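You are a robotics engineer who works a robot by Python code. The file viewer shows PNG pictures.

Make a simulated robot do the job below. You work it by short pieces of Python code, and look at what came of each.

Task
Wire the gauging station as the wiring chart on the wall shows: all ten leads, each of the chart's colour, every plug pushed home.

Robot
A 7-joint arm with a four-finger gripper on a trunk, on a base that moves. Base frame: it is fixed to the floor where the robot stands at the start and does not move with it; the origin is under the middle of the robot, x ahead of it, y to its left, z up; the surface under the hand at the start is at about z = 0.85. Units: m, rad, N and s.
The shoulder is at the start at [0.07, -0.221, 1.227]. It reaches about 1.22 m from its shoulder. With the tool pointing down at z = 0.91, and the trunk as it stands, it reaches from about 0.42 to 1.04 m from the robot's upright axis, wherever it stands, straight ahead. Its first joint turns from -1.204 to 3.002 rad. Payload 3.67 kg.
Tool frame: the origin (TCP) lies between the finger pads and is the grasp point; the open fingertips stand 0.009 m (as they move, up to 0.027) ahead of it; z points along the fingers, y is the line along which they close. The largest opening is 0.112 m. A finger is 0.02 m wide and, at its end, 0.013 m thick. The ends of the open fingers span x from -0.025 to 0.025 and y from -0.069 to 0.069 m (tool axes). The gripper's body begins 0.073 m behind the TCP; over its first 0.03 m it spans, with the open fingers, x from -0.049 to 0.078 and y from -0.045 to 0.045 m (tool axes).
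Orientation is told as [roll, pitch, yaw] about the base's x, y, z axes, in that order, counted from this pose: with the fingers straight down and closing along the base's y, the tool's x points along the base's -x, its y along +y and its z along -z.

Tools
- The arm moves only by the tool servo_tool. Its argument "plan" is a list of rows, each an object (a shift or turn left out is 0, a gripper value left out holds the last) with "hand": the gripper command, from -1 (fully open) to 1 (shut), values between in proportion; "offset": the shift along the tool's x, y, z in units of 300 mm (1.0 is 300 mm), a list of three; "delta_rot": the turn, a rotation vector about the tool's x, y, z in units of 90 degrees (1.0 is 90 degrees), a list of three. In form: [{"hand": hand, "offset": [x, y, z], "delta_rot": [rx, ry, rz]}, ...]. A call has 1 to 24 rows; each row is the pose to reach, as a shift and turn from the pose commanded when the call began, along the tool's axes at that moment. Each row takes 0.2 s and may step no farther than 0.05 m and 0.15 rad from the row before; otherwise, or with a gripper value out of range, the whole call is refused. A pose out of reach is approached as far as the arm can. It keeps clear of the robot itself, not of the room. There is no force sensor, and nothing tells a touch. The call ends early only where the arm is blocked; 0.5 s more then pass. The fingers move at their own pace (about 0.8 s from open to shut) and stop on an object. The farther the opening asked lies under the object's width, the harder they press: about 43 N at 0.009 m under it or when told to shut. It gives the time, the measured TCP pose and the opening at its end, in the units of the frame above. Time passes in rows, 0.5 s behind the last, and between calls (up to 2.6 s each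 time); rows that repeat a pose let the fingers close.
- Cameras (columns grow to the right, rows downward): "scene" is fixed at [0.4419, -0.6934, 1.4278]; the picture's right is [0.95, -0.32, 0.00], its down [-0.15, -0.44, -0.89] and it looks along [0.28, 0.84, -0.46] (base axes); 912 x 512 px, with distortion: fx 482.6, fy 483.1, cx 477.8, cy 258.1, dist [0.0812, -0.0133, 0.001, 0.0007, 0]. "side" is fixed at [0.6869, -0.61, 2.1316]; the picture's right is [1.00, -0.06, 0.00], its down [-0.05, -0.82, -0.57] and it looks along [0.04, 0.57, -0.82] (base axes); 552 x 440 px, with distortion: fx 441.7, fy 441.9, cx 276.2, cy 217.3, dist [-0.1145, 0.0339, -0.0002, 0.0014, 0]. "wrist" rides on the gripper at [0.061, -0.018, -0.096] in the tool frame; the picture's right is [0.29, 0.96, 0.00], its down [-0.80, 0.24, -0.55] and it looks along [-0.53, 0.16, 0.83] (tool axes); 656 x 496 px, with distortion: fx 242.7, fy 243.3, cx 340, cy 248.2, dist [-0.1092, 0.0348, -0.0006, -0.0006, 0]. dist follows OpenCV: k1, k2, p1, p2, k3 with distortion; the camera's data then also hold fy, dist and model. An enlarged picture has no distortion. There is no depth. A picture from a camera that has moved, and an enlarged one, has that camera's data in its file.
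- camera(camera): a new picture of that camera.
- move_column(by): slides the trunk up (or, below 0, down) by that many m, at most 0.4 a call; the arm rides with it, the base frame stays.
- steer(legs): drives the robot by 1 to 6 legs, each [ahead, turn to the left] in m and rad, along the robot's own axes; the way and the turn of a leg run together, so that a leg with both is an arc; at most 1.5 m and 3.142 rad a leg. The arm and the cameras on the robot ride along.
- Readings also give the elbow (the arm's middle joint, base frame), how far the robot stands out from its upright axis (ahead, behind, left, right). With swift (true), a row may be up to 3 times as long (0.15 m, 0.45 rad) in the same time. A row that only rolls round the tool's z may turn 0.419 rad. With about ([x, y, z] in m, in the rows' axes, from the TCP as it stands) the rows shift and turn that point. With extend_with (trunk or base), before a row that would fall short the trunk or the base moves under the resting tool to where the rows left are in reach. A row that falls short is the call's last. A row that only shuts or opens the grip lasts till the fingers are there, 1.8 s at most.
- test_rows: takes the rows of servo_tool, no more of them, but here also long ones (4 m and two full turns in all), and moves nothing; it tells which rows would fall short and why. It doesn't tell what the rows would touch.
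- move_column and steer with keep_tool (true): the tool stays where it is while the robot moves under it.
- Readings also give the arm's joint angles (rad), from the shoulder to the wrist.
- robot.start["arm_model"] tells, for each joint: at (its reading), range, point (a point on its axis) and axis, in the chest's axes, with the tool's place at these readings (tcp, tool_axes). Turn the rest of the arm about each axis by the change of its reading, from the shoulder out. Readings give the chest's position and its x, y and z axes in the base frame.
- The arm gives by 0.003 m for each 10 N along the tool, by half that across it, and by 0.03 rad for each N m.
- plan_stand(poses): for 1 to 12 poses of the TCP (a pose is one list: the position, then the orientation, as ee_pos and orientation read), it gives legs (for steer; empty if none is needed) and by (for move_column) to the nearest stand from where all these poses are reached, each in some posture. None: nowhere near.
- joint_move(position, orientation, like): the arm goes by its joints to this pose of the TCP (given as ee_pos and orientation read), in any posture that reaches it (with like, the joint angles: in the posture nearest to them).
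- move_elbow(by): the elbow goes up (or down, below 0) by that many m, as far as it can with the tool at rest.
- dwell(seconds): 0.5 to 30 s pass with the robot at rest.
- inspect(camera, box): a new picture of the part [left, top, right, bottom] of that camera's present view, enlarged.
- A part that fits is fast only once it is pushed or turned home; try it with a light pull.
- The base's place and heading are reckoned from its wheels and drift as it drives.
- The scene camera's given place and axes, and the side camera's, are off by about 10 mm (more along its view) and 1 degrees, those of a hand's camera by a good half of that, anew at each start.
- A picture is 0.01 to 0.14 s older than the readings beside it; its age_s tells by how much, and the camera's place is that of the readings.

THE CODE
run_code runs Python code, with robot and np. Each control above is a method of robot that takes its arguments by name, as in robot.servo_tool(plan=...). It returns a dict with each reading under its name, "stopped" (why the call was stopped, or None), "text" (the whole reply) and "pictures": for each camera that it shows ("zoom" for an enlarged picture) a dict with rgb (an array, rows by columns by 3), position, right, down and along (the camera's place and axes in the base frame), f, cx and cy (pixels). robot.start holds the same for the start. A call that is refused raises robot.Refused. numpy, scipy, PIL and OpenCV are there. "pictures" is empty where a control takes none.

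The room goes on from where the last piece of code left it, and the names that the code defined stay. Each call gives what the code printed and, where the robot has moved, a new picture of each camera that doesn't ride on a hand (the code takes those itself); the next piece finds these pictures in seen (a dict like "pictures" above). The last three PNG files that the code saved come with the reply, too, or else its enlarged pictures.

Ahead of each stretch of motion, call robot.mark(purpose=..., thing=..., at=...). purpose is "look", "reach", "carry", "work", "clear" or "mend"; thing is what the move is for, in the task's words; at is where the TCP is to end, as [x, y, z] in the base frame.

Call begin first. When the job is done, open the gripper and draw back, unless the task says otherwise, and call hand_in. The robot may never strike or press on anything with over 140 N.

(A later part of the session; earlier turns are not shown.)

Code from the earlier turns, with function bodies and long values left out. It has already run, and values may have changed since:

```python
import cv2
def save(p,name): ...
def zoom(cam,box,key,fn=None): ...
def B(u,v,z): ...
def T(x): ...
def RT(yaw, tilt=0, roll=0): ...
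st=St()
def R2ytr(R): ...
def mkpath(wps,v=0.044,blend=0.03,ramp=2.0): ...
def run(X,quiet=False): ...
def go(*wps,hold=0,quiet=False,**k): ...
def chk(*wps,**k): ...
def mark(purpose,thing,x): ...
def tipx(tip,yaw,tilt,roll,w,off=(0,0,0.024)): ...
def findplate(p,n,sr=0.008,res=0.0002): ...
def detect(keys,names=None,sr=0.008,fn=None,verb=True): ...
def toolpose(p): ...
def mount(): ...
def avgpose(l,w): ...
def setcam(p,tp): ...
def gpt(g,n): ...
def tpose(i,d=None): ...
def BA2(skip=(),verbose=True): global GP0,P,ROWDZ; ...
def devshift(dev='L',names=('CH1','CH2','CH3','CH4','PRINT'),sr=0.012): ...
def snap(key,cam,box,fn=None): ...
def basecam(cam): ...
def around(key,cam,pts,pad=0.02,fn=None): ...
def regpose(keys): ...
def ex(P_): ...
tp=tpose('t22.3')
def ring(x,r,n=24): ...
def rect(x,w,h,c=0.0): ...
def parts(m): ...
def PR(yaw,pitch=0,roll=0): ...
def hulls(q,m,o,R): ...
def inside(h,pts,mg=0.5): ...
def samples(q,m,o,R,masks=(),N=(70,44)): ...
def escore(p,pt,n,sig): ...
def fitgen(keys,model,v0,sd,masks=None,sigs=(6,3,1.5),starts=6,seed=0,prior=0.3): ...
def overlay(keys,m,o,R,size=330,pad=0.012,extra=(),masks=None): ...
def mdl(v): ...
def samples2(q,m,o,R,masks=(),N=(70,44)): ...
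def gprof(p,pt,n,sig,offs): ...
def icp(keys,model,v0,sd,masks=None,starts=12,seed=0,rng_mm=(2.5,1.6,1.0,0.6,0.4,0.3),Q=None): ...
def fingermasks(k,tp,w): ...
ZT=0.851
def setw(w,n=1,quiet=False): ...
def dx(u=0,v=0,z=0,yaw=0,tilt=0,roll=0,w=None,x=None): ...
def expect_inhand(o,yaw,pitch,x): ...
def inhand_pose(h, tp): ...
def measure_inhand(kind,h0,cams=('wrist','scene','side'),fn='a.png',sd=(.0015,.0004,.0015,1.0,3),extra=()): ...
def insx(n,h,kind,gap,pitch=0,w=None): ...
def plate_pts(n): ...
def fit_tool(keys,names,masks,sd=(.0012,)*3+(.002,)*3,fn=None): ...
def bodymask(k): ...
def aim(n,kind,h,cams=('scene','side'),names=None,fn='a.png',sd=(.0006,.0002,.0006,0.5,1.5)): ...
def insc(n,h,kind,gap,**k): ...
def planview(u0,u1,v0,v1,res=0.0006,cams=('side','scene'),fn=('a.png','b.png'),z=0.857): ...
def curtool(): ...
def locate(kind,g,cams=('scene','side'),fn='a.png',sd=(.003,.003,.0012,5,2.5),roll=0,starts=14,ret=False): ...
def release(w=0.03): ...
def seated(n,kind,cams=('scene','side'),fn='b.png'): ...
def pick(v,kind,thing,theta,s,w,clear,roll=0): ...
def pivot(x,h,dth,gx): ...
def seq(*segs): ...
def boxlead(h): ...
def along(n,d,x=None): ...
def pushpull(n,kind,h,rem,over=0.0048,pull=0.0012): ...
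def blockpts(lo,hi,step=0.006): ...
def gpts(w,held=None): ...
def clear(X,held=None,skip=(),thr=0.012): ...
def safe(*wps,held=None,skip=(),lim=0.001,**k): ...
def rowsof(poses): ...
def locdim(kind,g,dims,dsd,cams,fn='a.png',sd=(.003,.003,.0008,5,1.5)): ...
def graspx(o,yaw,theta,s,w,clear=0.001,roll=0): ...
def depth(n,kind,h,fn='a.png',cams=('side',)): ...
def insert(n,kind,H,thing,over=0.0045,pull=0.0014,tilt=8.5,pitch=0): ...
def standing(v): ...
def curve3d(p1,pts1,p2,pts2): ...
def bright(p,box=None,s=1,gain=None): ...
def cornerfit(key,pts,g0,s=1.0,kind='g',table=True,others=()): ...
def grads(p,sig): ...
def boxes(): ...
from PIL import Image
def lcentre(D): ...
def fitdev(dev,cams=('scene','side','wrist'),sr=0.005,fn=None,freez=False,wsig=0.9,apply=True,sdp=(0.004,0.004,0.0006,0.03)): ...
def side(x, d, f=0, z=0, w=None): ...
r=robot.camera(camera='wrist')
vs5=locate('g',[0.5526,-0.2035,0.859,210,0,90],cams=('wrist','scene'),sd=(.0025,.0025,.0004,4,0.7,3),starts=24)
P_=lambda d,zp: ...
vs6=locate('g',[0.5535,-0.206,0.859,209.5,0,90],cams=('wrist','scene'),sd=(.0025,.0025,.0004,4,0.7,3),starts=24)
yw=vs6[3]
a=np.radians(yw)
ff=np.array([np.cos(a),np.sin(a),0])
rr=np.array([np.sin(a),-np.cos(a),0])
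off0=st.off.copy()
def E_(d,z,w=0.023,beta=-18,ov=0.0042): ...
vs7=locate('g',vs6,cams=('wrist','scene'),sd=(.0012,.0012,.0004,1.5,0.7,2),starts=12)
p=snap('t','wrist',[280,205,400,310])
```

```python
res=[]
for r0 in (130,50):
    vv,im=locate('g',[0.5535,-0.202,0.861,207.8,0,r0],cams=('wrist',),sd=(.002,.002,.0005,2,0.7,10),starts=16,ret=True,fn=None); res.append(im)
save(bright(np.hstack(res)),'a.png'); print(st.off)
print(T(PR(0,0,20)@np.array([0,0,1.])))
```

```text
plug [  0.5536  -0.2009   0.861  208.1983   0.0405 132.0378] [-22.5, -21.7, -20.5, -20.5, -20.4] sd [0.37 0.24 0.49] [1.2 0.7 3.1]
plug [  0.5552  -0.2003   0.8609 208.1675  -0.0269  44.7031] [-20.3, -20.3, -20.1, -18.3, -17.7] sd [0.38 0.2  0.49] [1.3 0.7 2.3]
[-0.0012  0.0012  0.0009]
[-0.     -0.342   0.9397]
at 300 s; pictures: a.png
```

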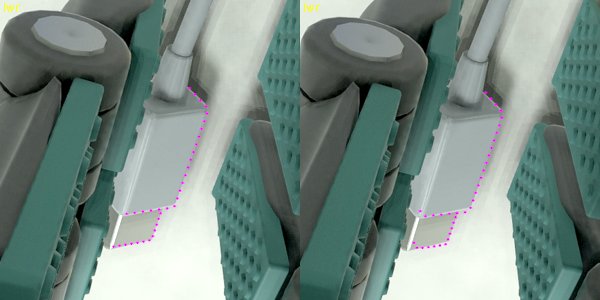

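```python
e1=E_(0.0088,0.0108); e2=e1.copy(); e2[2]-=0.0006; e2[6]=0.005
run([e1,e1,e2,e2]); print(st.last['width'])
p=snap('t','wrist',[280,205,400,310]); save(bright(p['rgb']),'c.png')
```

```text
t 300.7 cmd [  0.5885  -0.197    0.8822 207.7944   0.     -18.       0.005 ] err mm [-0.1  1.2  0.4] deg [ 0.3   0.   -0.28] w 0.0178 q [ 2.8   1.27  0.01  2.04 -1.12 -1.02 -2.85] cz 1.1574
0.0178
at 301 s; pictures: scene, side, c.png
```

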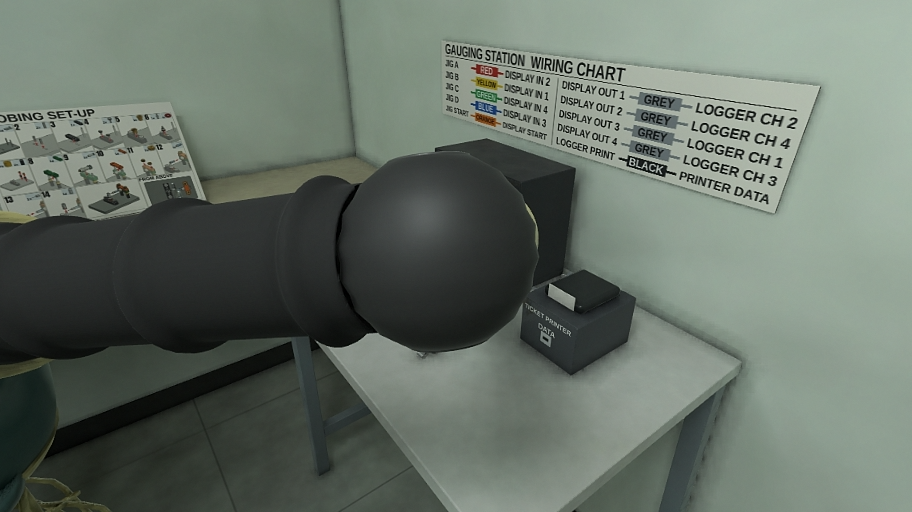

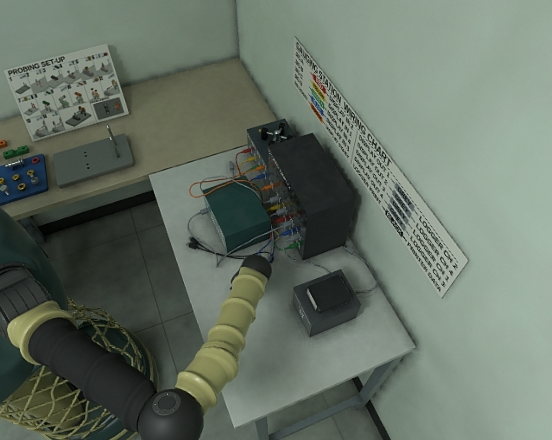

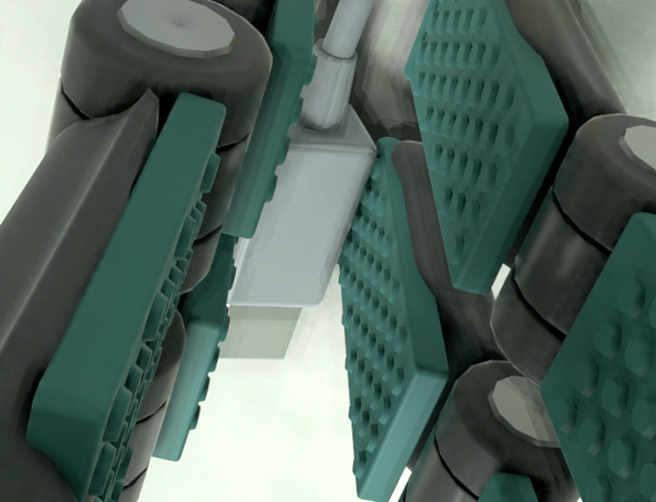

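```python
vv,im=locate('g',[0.5535,-0.200,0.8605,207.8,0,145],cams=('wrist',),sd=(.002,.002,.0006,1,0.7,10),starts=16,ret=True,fn=None)
tp=curtool(); o=tp[1].T@(B(*vv[:3])-tp[0]); print('in tool',o,'rel roll',vv[5]+18-180, R2ytr(tp[1]))
save(bright(im),'a.png')
r=robot.camera(camera='wrist'); print(r['width'] if 'width' in r else '')
p=zoom('scene',[405,335,447,368],'t'); save(bright(p['rgb']),'b.png')
```

```text
Traceback (most recent call last):
  File "code153", line 1, in <module>
    vv,im=locate('g',[0.5535,-0.200,0.8605,207.8,0,145],cams=('wrist',),sd=(.002,.002,.0006,1,0.7,10),starts=16,ret=True,fn=None)
          ~~~~~~^^^^^^^^^^^^^^^^^^^^^^^^^^^^^^^^^^^^^^^^^^^^^^^^^^^^^^^^^^^^^^^^^^^^^^^^^^^^^^^^^^^^^^^^^^^^^^^^^^^^^^^^^^^^^^^^^
  File "code38", line 8, in locate
    v,sc,s=icp(keys,f,g,sd,MK,starts=starts,rng_mm=(3.5,2.5,1.6,1.0,0.6,0.4,0.3)); print('plug',v,sc,'sd',np.round(s[:3]*1e3,2),np.round(s[3:],1))
           ~~~^^^^^^^^^^^^^^^^^^^^^^^^^^^^^^^^^^^^^^^^^^^^^^^^^^^^^^^^^^^^^^^^^^^
  File "code31", line 28, in icp
    w0=np.concatenate([d[4] for d in data]); e=sup(z,data); J=np.array([(sup(z+0.02*d,data)-e)/0.02 for d in np.eye(len(z))]).T; dz=np.zeros(len(z))
ValueError: need at least one array to concatenate
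at 301 s; pictures: 1012_zoom.png, 1013_zoom.png
```

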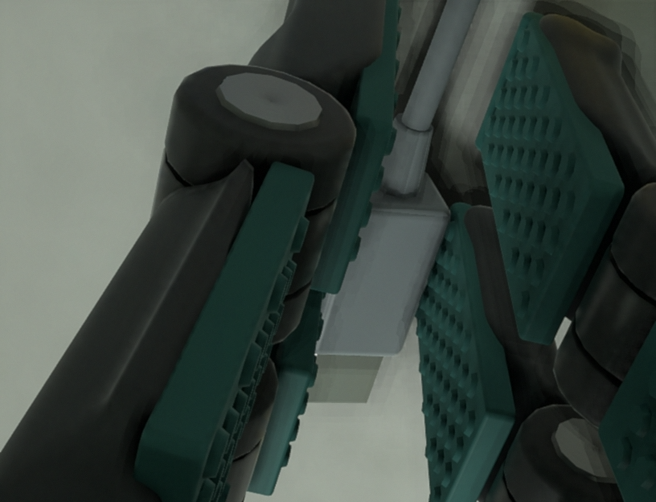

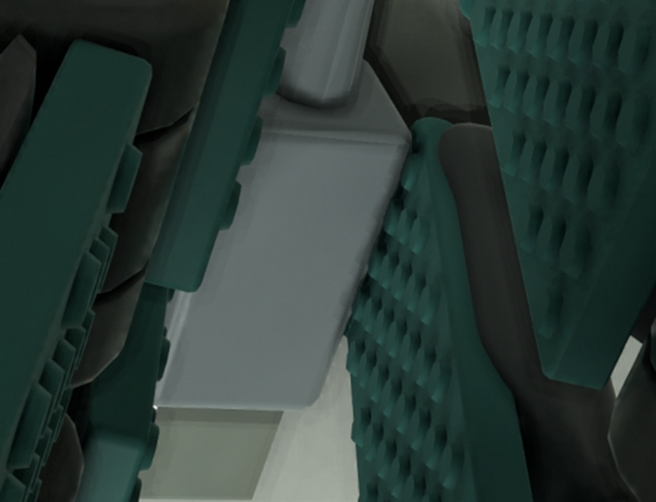

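```python
cen=T(B(*st.x[:3])+RT(*st.x[3:6])@np.array([-0.015,0,0.0259])); print(cen-[0,0,ZT])
F_=lambda beta,z,w,d=0,tilt=0: tipx(np.r_[cen[:2],ZT+z-0.0004]+d*rr,yw,tilt,beta,w,off=(-0.015,0,0.0259))
x=st.x.copy(); x[6]=0.0142
rows=[x,F_(-13,0.0066,0.0142,0.0008),F_(-7,0.0052,0.0142,0.0016,0.3),F_(-2,0.0036,0.0142,0.0022,0.7),F_(0,0.0022,0.0142,0.0025,1),F_(0,0.0021,0.0142,0.0025,1),F_(0,0.0021,0.005,0.0025,1)]
print(np.array(rows)); mark('mend','grey lead',rows[-1]); run(rows); print(st.last['width'])
p=snap('t','wrist',[280,205,400,310]); save(bright(p['rgb']),'c.png')
p=zoom('scene',[395,318,455,366],'t'); save(bright(p['rgb']),'b.png')
```

```text
[ 0.5715 -0.197   0.0065]
[[  0.5885  -0.197    0.8822 207.7944   0.     -18.       0.0142]
 [  0.5871  -0.1944   0.8824 207.7944   0.     -13.       0.0142]
 [  0.5856  -0.1913   0.8814 207.7944   0.3     -7.       0.0142]
 [  0.5845  -0.1887   0.8799 207.7944   0.7     -2.       0.0142]
 [  0.584   -0.1875   0.8784 207.7944   1.       0.       0.0142]
 [  0.584   -0.1875   0.8783 207.7944   1.       0.       0.0142]
 [  0.584   -0.1875   0.8783 207.7944   1.       0.       0.005 ]]
t 302.6 cmd [  0.584   -0.1875   0.8783 207.7944   1.       0.       0.005 ] err mm [-1.3  0.4  2.4] deg [ 0.07 -0.14  0.06] w 0.016 q [ 2.67  1.02  0.04  2.14 -1.35 -0.94 -2.55] cz 1.156
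0.016
at 303 s; pictures: scene, side, c.png, b.png
```

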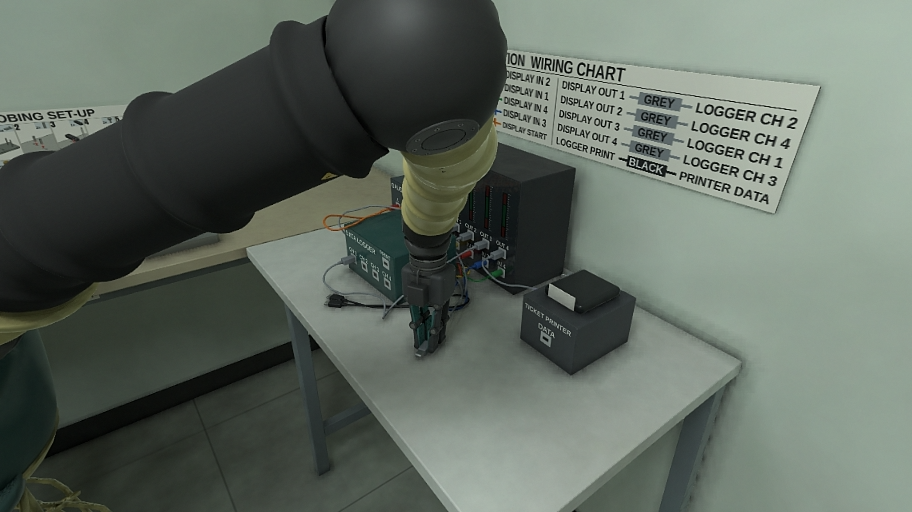

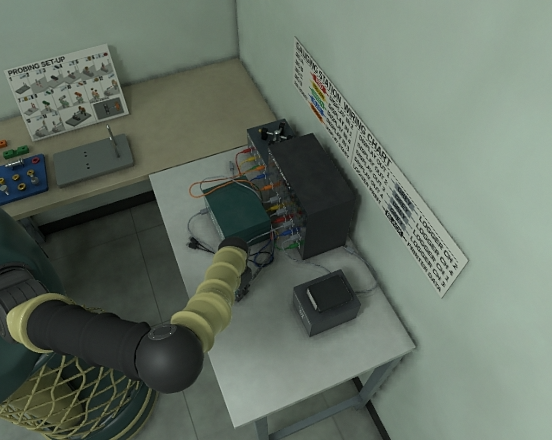

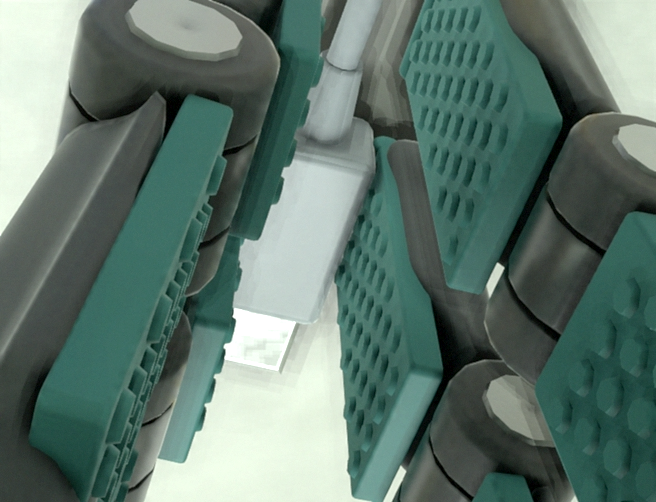

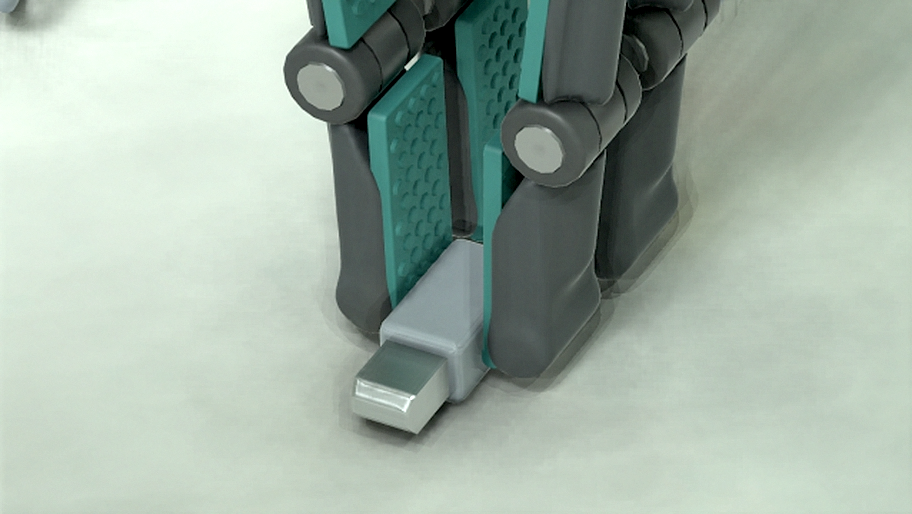

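```python
h0=measure_inhand('g',np.array([-0.033,0,0.0236,0,1.0]),cams=('wrist','scene'))
st.off=np.array([-0.001,0.0004,0.0002]); st.doff=np.zeros(3); w=st.x[6]
pre=insc('CH4',h0,'g',0.008); print(pre)
wps=[dx(z=0.03,yaw=-5),np.r_[0.555,-0.14,0.955,150,1,0,w],np.r_[0.53,-0.07,0.955,75,1,0,w]]
wps2=[np.r_[0.53,-0.015,0.945,18,1,0,w],dx(u=-0.004,z=0.008,x=pre),pre]
print(clear(mkpath(wps+wps2),('g',h0),thr=0.02),chk(*(wps+wps2))[:200])
mark('carry','grey lead to LOGGER CH 4',pre); safe(*wps,held=('g',h0)); print(T(st.last['elbow']))
p=zoom('scene',[345,225,525,335],'t'); save(bright(p['rgb']),'b.png')
p=zoom('side',[185,190,305,290],'t'); save(cv2.resize(bright(p['rgb']),None,fx=2,fy=2,interpolation=cv2.INTER_CUBIC),'c.png')
```

```text
in hand [-32.7  -0.2  23.7] [-0.3  2.2] expected [-33.    0.   23.6] [0. 1.] [-29.3, -28.9, -28.7, -28.7, -28.7] sd [0.2  0.14 0.19] [0.7 1.2]
[ 0.5429 -0.0096  0.9151  2.2988  2.1674  0.      0.005 ]
{'plug/L': (7.0, 28)} every row is in reach
clear {} | every row is in reach
t 307.1 cmd [ 0.53  -0.07   0.955 75.     1.     0.     0.005] err mm [-2.   0.4  1.2] deg [-0.01  0.2   0.  ] w 0.0165 q [ 2.72  0.45 -0.02  2.26 -0.81 -0.55 -0.36] cz 1.1562
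[ 0.3404 -0.2871  1.565 ]
at 307 s; pictures: scene, side, a.png, b.png, c.png
```

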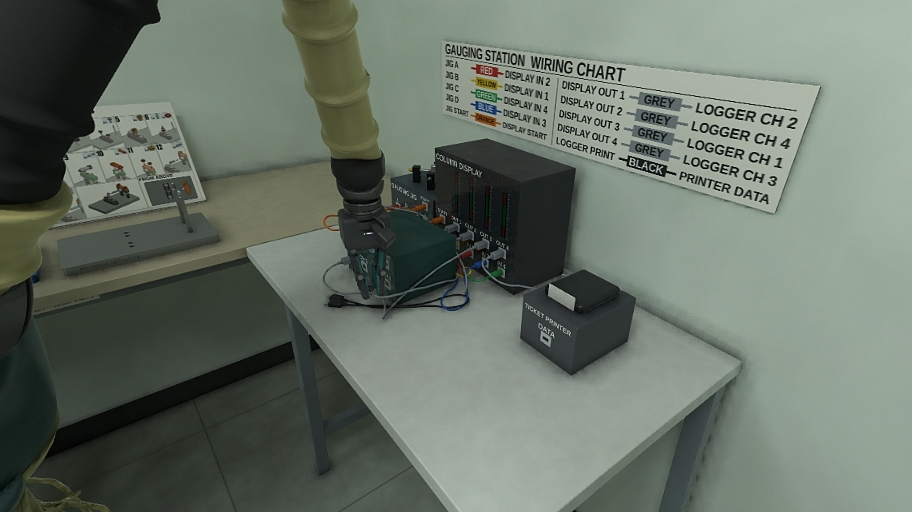

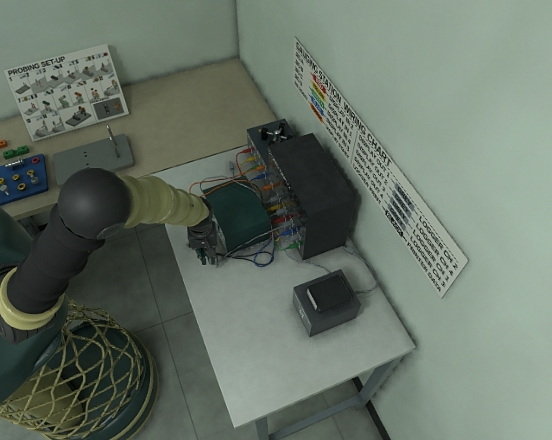

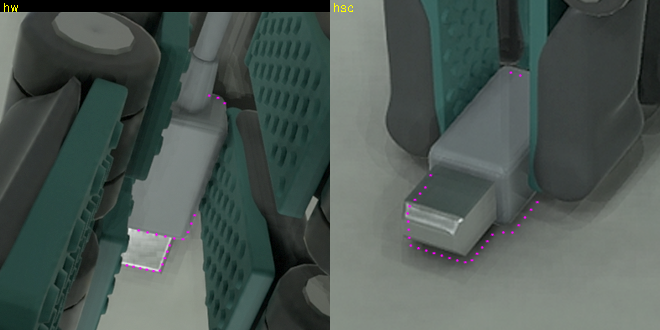

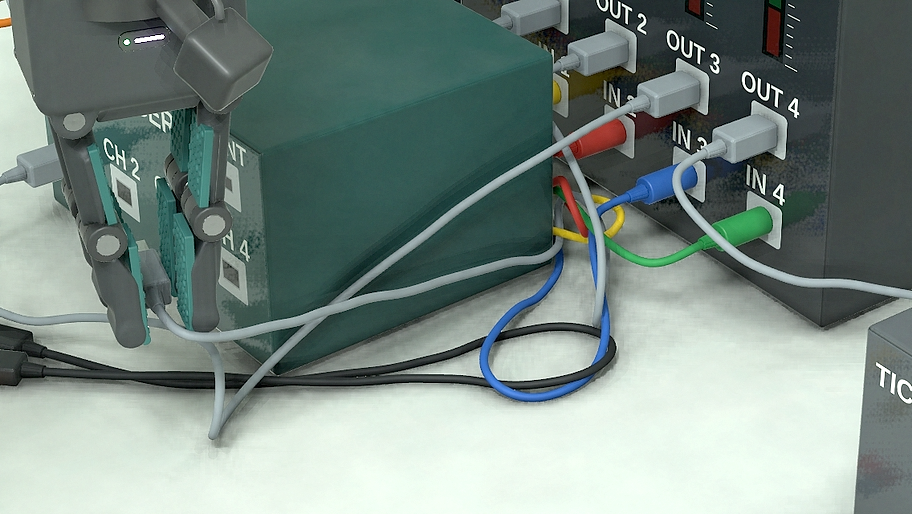

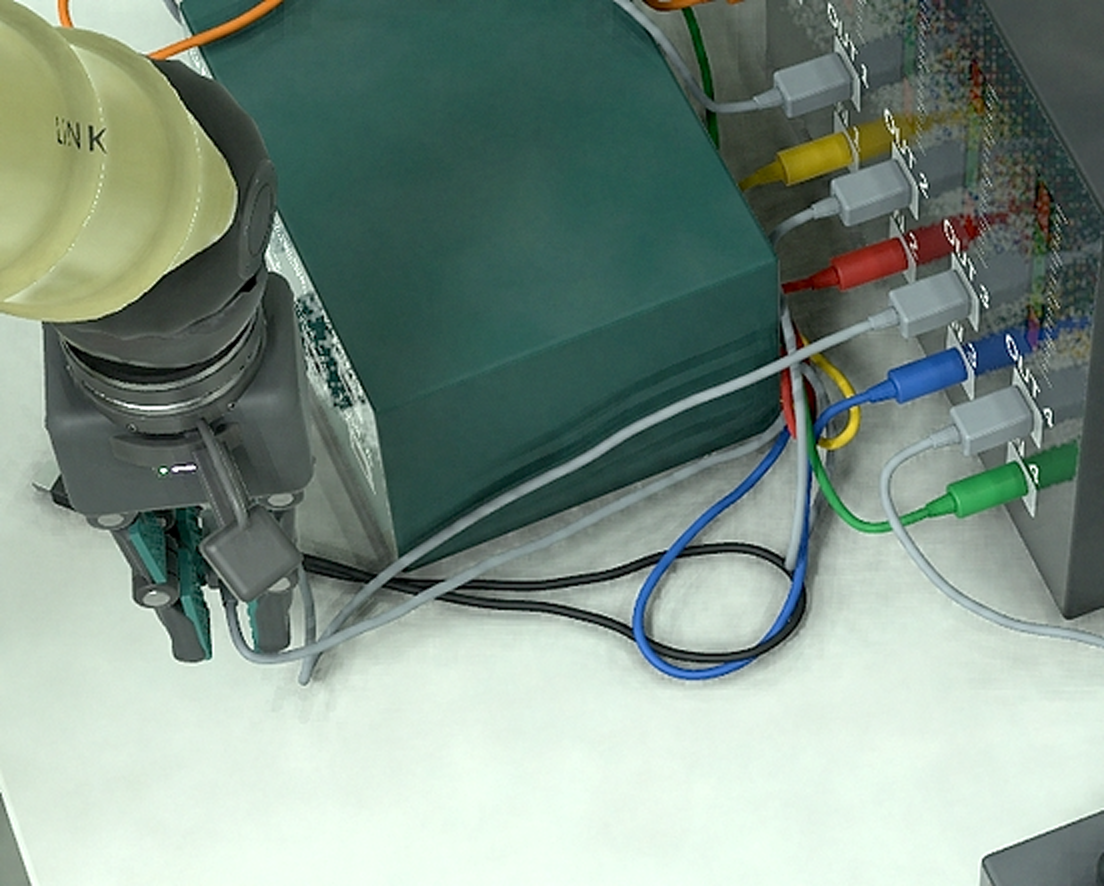

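```python
wps2=[np.r_[0.537,-0.025,0.94,25,1.5,0,w],dx(u=-0.002,z=0.006,yaw=2,x=pre),pre]
safe(*wps2,held=('g',h0),v=0.03)
p=zoom('scene',[345,225,525,335],'t'); save(bright(p['rgb']),'b.png')
r=robot.camera(camera='wrist'); Image.fromarray(bright(r['pictures']['wrist']['rgb'])).resize((1312,992),Image.LANCZOS).save('c.png')
H=aim('CH4','g',h0,sd=(.0015,.0003,.0015,0.7,2)); print(st.off,st.doff)
```

```text
clear {'plug/L': (7.0, 11)} | every row is in reach
t 309.9 cmd [ 0.5429 -0.0096  0.9151  2.2988  2.1674  0.      0.005 ] err mm [-0.4  1.1  0.2] deg [ 0.11 -0.16  0.29] w 0.0165 q [ 2.57  0.12 -0.06  2.2  -0.24 -0.34  0.5 ] cz 1.156
tool fit: true-cmd mm [-1.3  1.7  0.4] deg [ 0.1  -0.11  0.13] inliers 30 / 41
in hand [-32.7  -0.1  23.3] [-0.3  1.2] was [-32.7  -0.2  23.7] [-0.3  2.2] [-51.1, -51.0, -51.0] | tip-socket mm (in,left,up) [-8.4  1.6  0.7] axis deg (left,up) [0.1 0.9]
[-0.0013  0.0017  0.0004] [ 0.0959 -0.1085  0.1326]
at 310 s; pictures: scene, side, b.png, c.png, a.png
```

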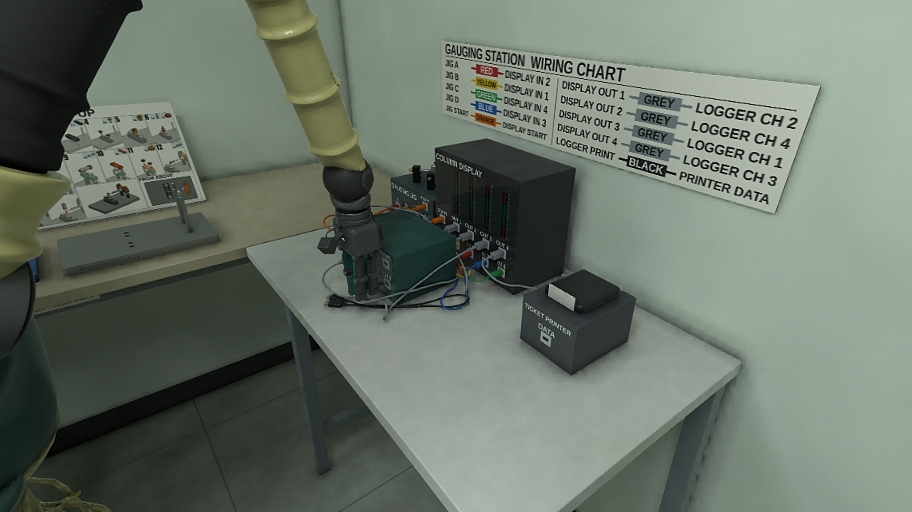

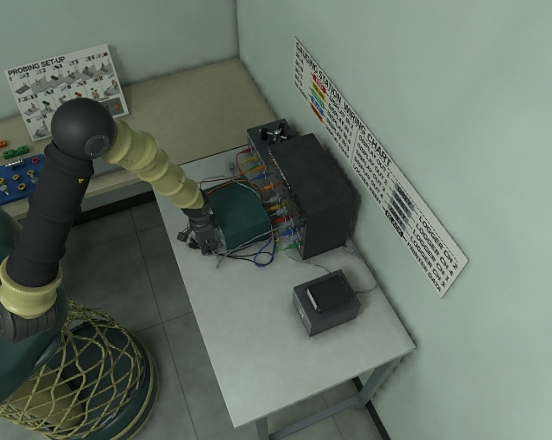

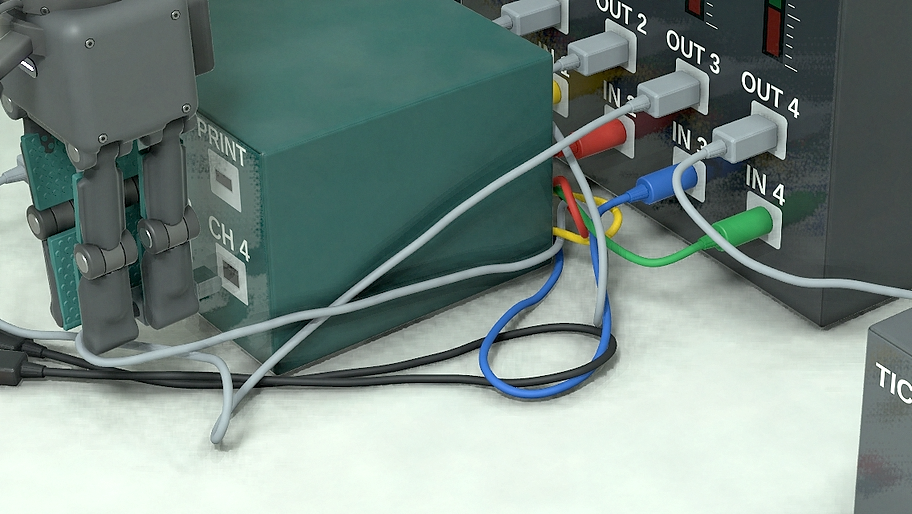

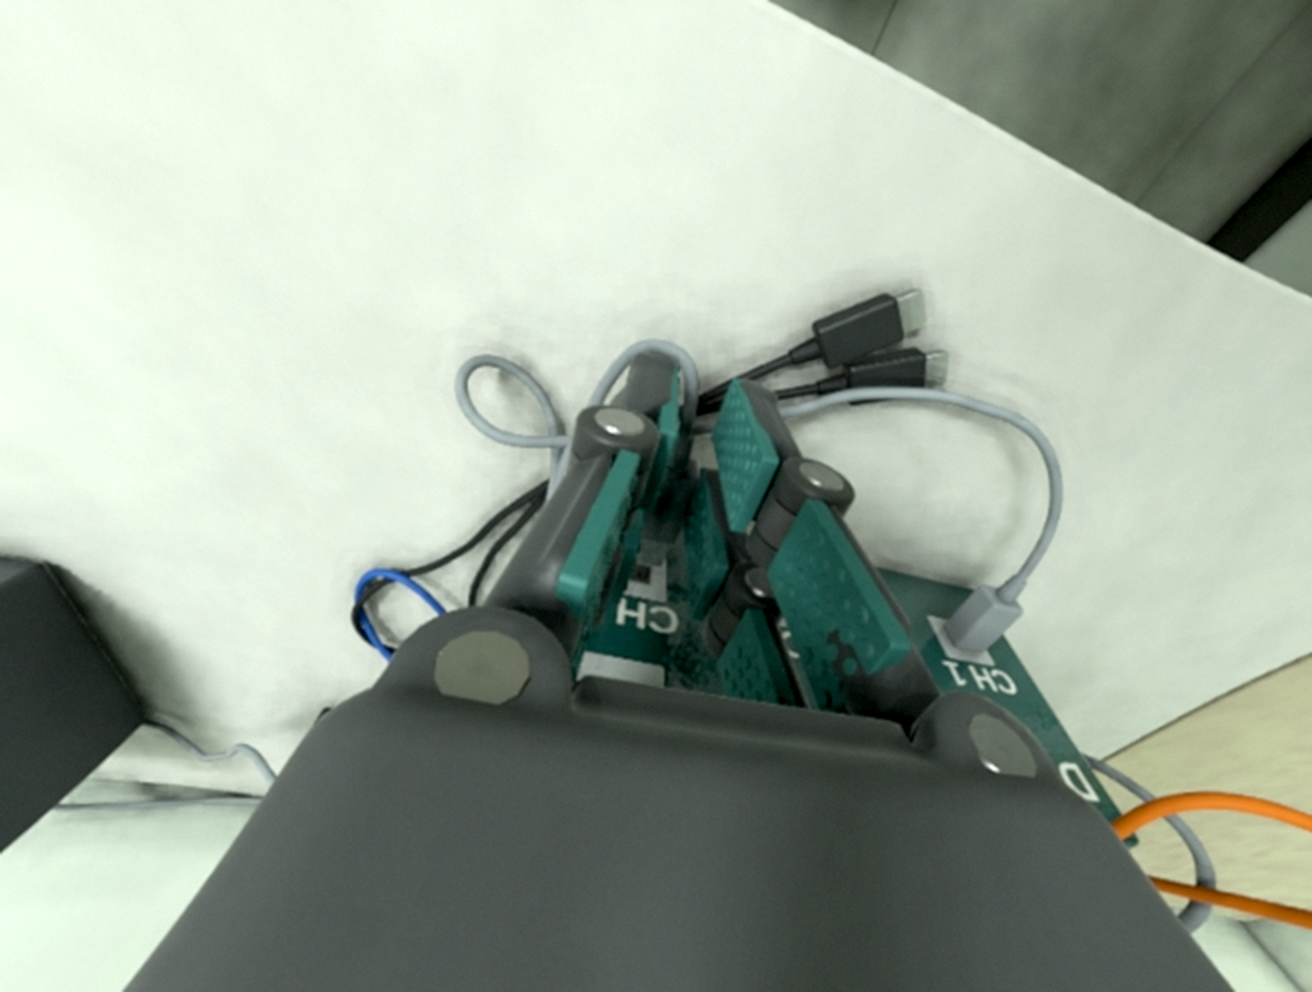

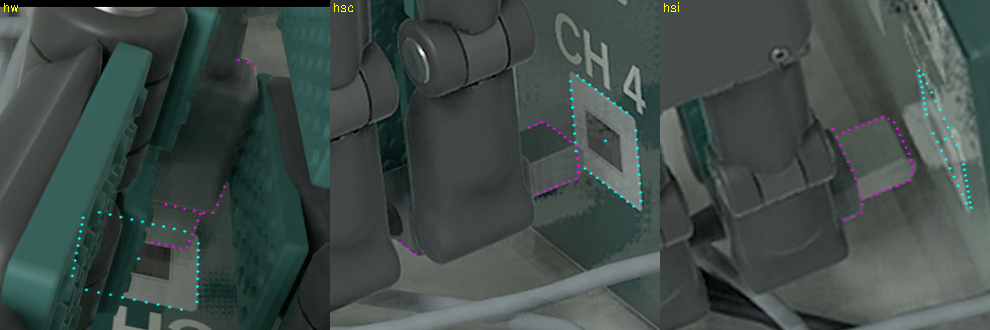

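```python
H=insert('CH4','g',H,'grey lead in LOGGER CH 4',over=0.0042,pitch=0.5)
D=fitdev('L',cams=('scene',),sr=0.005,apply=False)
im=seated('CH4','g')
r=robot.camera(camera='wrist'); Image.fromarray(bright(r['pictures']['wrist']['rgb'])).resize((1312,992),Image.LANCZOS).save('c.png')
```

```text
t 311.4 cmd [ 0.5678 -0.0102  0.9147  2.2174  1.761  -0.1326  0.005 ] err mm [-4.5  1.1  1.3] deg [ 0.23 -0.79 -0.04] w 0.0161 q [ 2.55  0.14 -0.06  2.15 -0.24 -0.39  0.48] cz 1.157
tool fit: true-cmd mm [-5.7  0.9  1.3] deg [ 0.26 -0.76 -0.01] inliers 40 / 58
body front - socket mm (in,left,up) [-0.5  -0.63  0.42]
push deflection mm 4.4
tool fit: true-cmd mm [0.1 1.1 0.9] deg [ 0.23 -0.24  0.1 ] inliers 41 / 58
body front - socket mm (in,left,up) [-0.32 -0.62  0.39]
CH4 holds
L []
numpy/_core/fromnumeric.py:3860: RuntimeWarning: Mean of empty slice.
  return _methods._mean(a, axis=axis, dtype=dtype,
numpy/_core/_methods.py:144: RuntimeWarning: invalid value encountered in scalar divide
  ret = ret.dtype.type(ret / rcount)
 o [ 0.5957 -0.0073  0.8928] yaw 2.04 shift mm [0. 0. 0.] sd [4.  4.  0.6] 1.72 deg wrist off [0. 0. 0.] rms nan
 logger from start mm [-40.9  -2.9]
CH4 seated mm [-1.07  0.01  0.03] [-0.  -0.1] [-6.9, -6.8] sd 0.28
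at 312 s; pictures: scene, side, b.png, c.png
```

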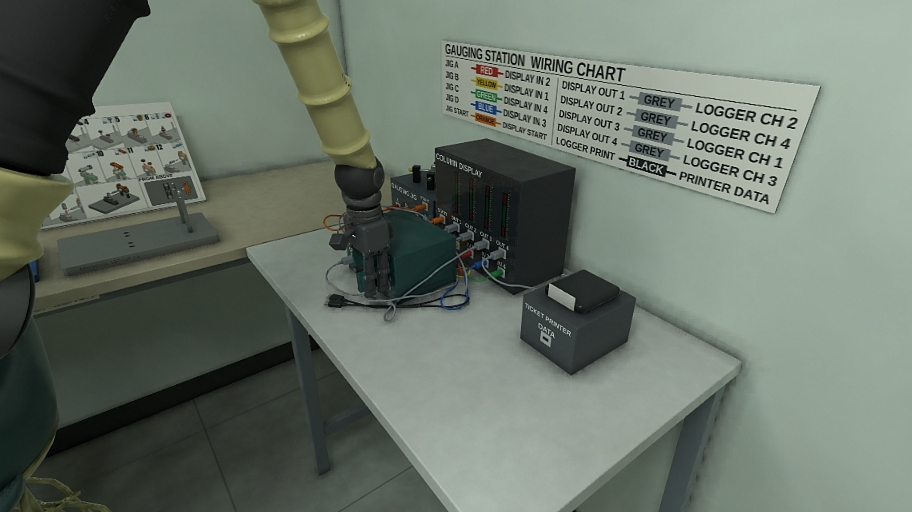

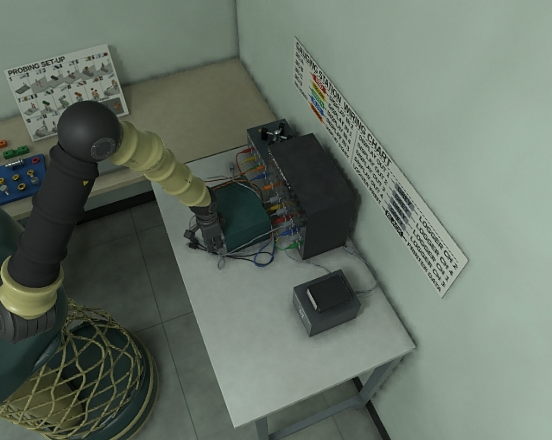

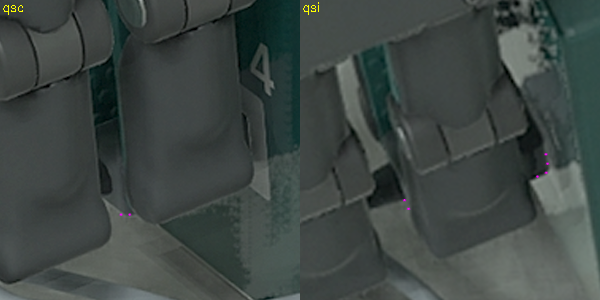

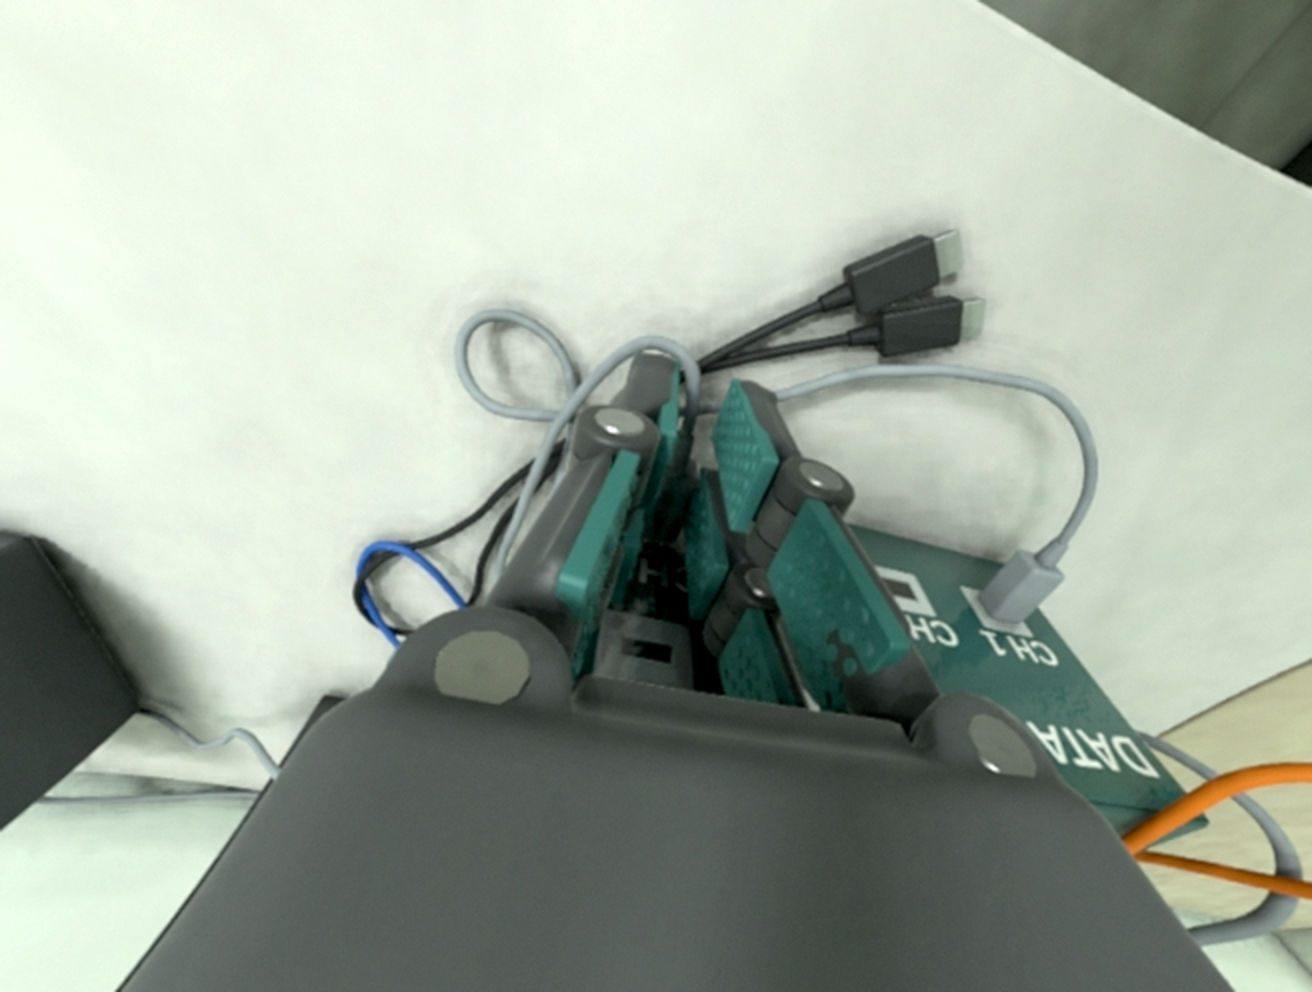

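```python
off_save=st.off.copy()
k2,i2=locate('k',[0.4898,0.051,0.856,132,0],cams=('wrist','scene','side'),sd=(.002,.002,.0005,4,1),ret=True,fn=None,starts=20)
k1,i1=locate('k',[0.5027,0.0697,0.856,120,0],cams=('wrist','scene','side'),sd=(.002,.002,.0005,4,1),ret=True,fn=None,starts=20)
save(bright(np.vstack([i2,i1])),'a.png'); st.off=off_save
def rel(k,P):
    a=np.radians(k[3]); d=np.array(P)[...,:2]-k[:2]; return np.round(np.stack([d@[np.cos(a),np.sin(a)],d@[np.sin(a),-np.cos(a)]],-1)*1e3,1)
def at(k,f,r):
    a=np.radians(k[3]); return k[:2]+f*np.array([np.cos(a),np.sin(a)])+r*np.array([np.sin(a),-np.cos(a)])
print(rel(k2,[at(k1,0.0093,-0.006),at(k1,0,-0.006),at(k1,0,-0.0077),at(k1,-0.027,-0.0077),at(k1,0.0093,0.006)]))
```

```text
plug [  0.4899   0.0504   0.856  133.4901   0.1155] [-125.6, -123.6, -123.0, -121.8, -121.6] sd [0.07 0.13 0.14] [0.3 0.3]
plug [  0.5033   0.0696   0.856  120.0311   0.1988] [-89.3, -88.8, -88.7, -88.3, -88.2] sd [0.09 0.17 0.17] [0.3 0.5]
[[ 15.2  19.3]
 [  6.1  17.1]
 [  6.5  15.4]
 [-19.8   9.2]
 [ 12.4  30.9]]
at 312 s; pictures: a.png
```

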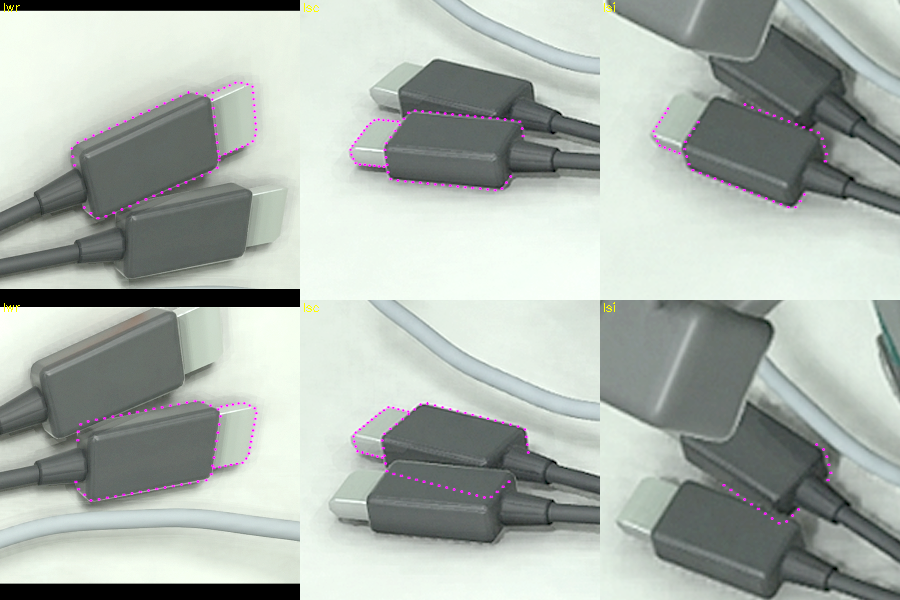

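```python
def TG(k,f,r,z,w,tilt=-4): return tipx(np.r_[at(k,f,r),ZT+z],k[3]-180,tilt,0,w,off=(-0.025,0,0.0259))
hov=TG(k2,0.021,-0.002,0.016,0.017); print(hov)
mark('clear','grey lead',dx(u=-0.008,z=0.03)); release(0.026)
mark('reach','black lead',hov)
safe(dx(u=-0.006,z=0.028),np.r_[0.49,0.06,0.945,-35,-2,0,0.017],dx(z=0.015,x=hov),hov,skip=('CH4',))
k2,i2=locate('k',k2,cams=('wrist','scene','side'),sd=(.001,.001,.0004,2,0.7),ret=True,fn=None); print(st.off,st.last['width'],T(st.last['elbow']))
save(bright(i2),'a.png'); im=seated('CH4','g')
r=robot.camera(camera='wrist'); Image.fromarray(bright(r['pictures']['wrist']['rgb'])).resize((1312,992),Image.LANCZOS).save('c.png')
```

```text
[  0.4581   0.081    0.8946 -46.5099  -4.       0.       0.017 ]
clear {'fing/L': (8.2, 0)} | every row is in reach
t 314.7 cmd [  0.4581   0.081    0.8946 -46.5099  -4.       0.       0.017 ] err mm [-0.7 -0.1  0.3] deg [-0.09 -0.07  0.11] w 0.0162 q [ 2.55 -0.06  0.07  2.26  0.26 -0.31  1.09] cz 1.1553
plug [  0.4872   0.0511   0.8562 133.1719   0.0478] [-112.5, -112.5, -112.5, -112.4, -112.4] sd [0.09 0.12 0.12] [0.3 0.3]
[-0.0007  0.0002  0.    ] 0.0162 [ 0.3169 -0.0107  1.5657]
CH4 seated mm [-2.3  -0.05 -0.07] [0.3 0.3] [-20.7, -20.5] sd 0.25
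at 315 s; pictures: scene, side, a.png, b.png, c.png
```

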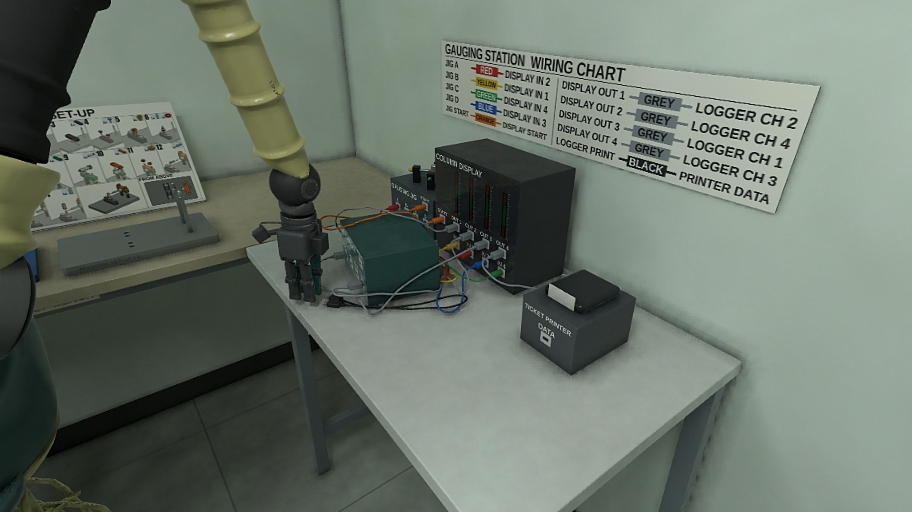

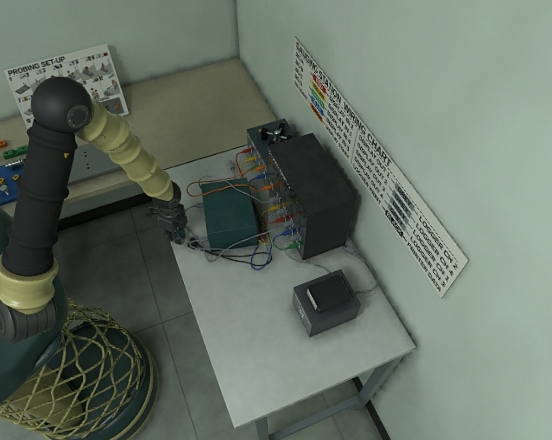

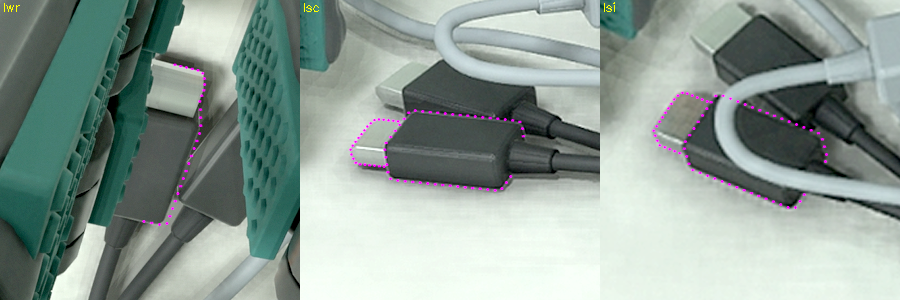

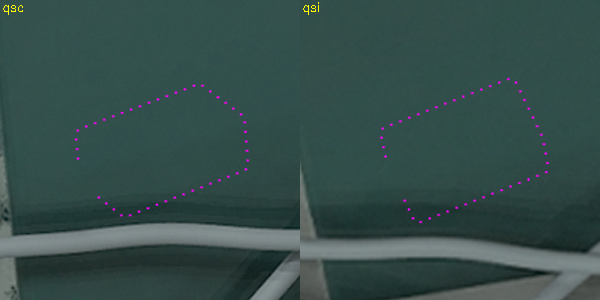

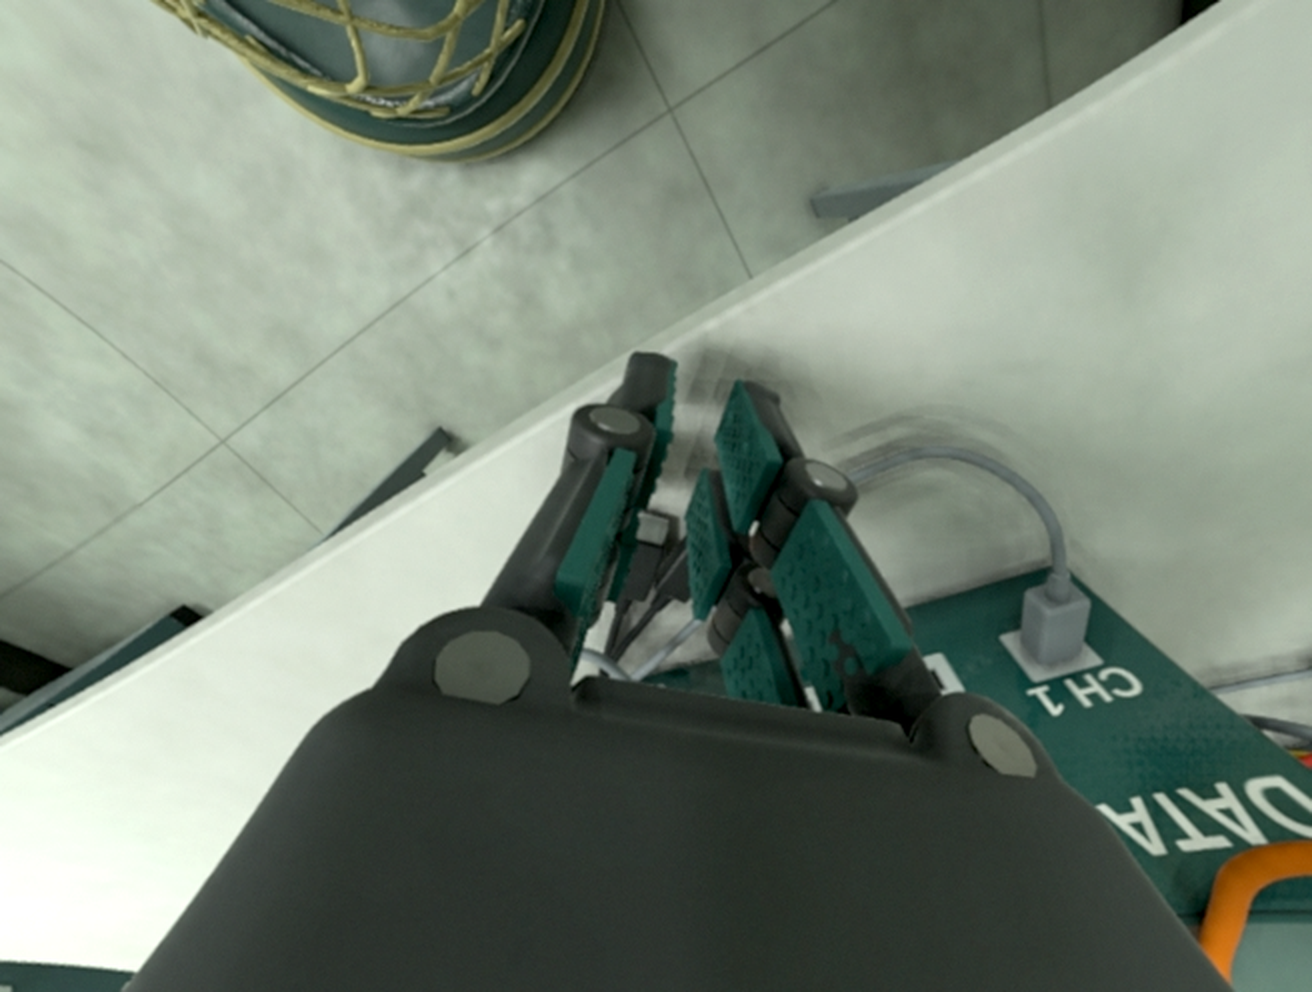

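```python
p=zoom('scene',[300,195,520,330],'t'); save(bright(p['rgb']),'a.png')
p=zoom('side',[165,145,315,280],'t'); save(cv2.resize(bright(p['rgb']),None,fx=2,fy=2,interpolation=cv2.INTER_CUBIC),'b.png')
p=zoom('scene',[310,240,410,320],'t'); save(bright(p['rgb']),'c.png')
print(st.last['text'])
```

```text
time: 314.7
ee_pos: [0.4048, 0.2277, 0.8949]
orientation: [0.002, 0.071, -0.476]
width: 0.0162
joint angles: [2.55, -0.058, 0.068, 2.264, 0.264, -0.307, 1.089]
elbow: [0.3026, 0.0948, 1.5657]
joints allow a turn about the tool's z of: [1.047, -5.411]
trunk travel left (down, up): [-0.605, 0.235]
robot x, y, heading: [-0.1062, -0.0433, 0.775]
stands out: [0.617, 0.28, 0.3, 0.3]
chest position: [-0.1069, -0.0431, 1.1553]
chest axes: [[0.7137, 0.7004, -0.0002], [-0.7004, 0.7137, 0.0003], [0.0004, 0.0, 1.0]]
at 315 s; pictures: a.png, b.png, c.png
```

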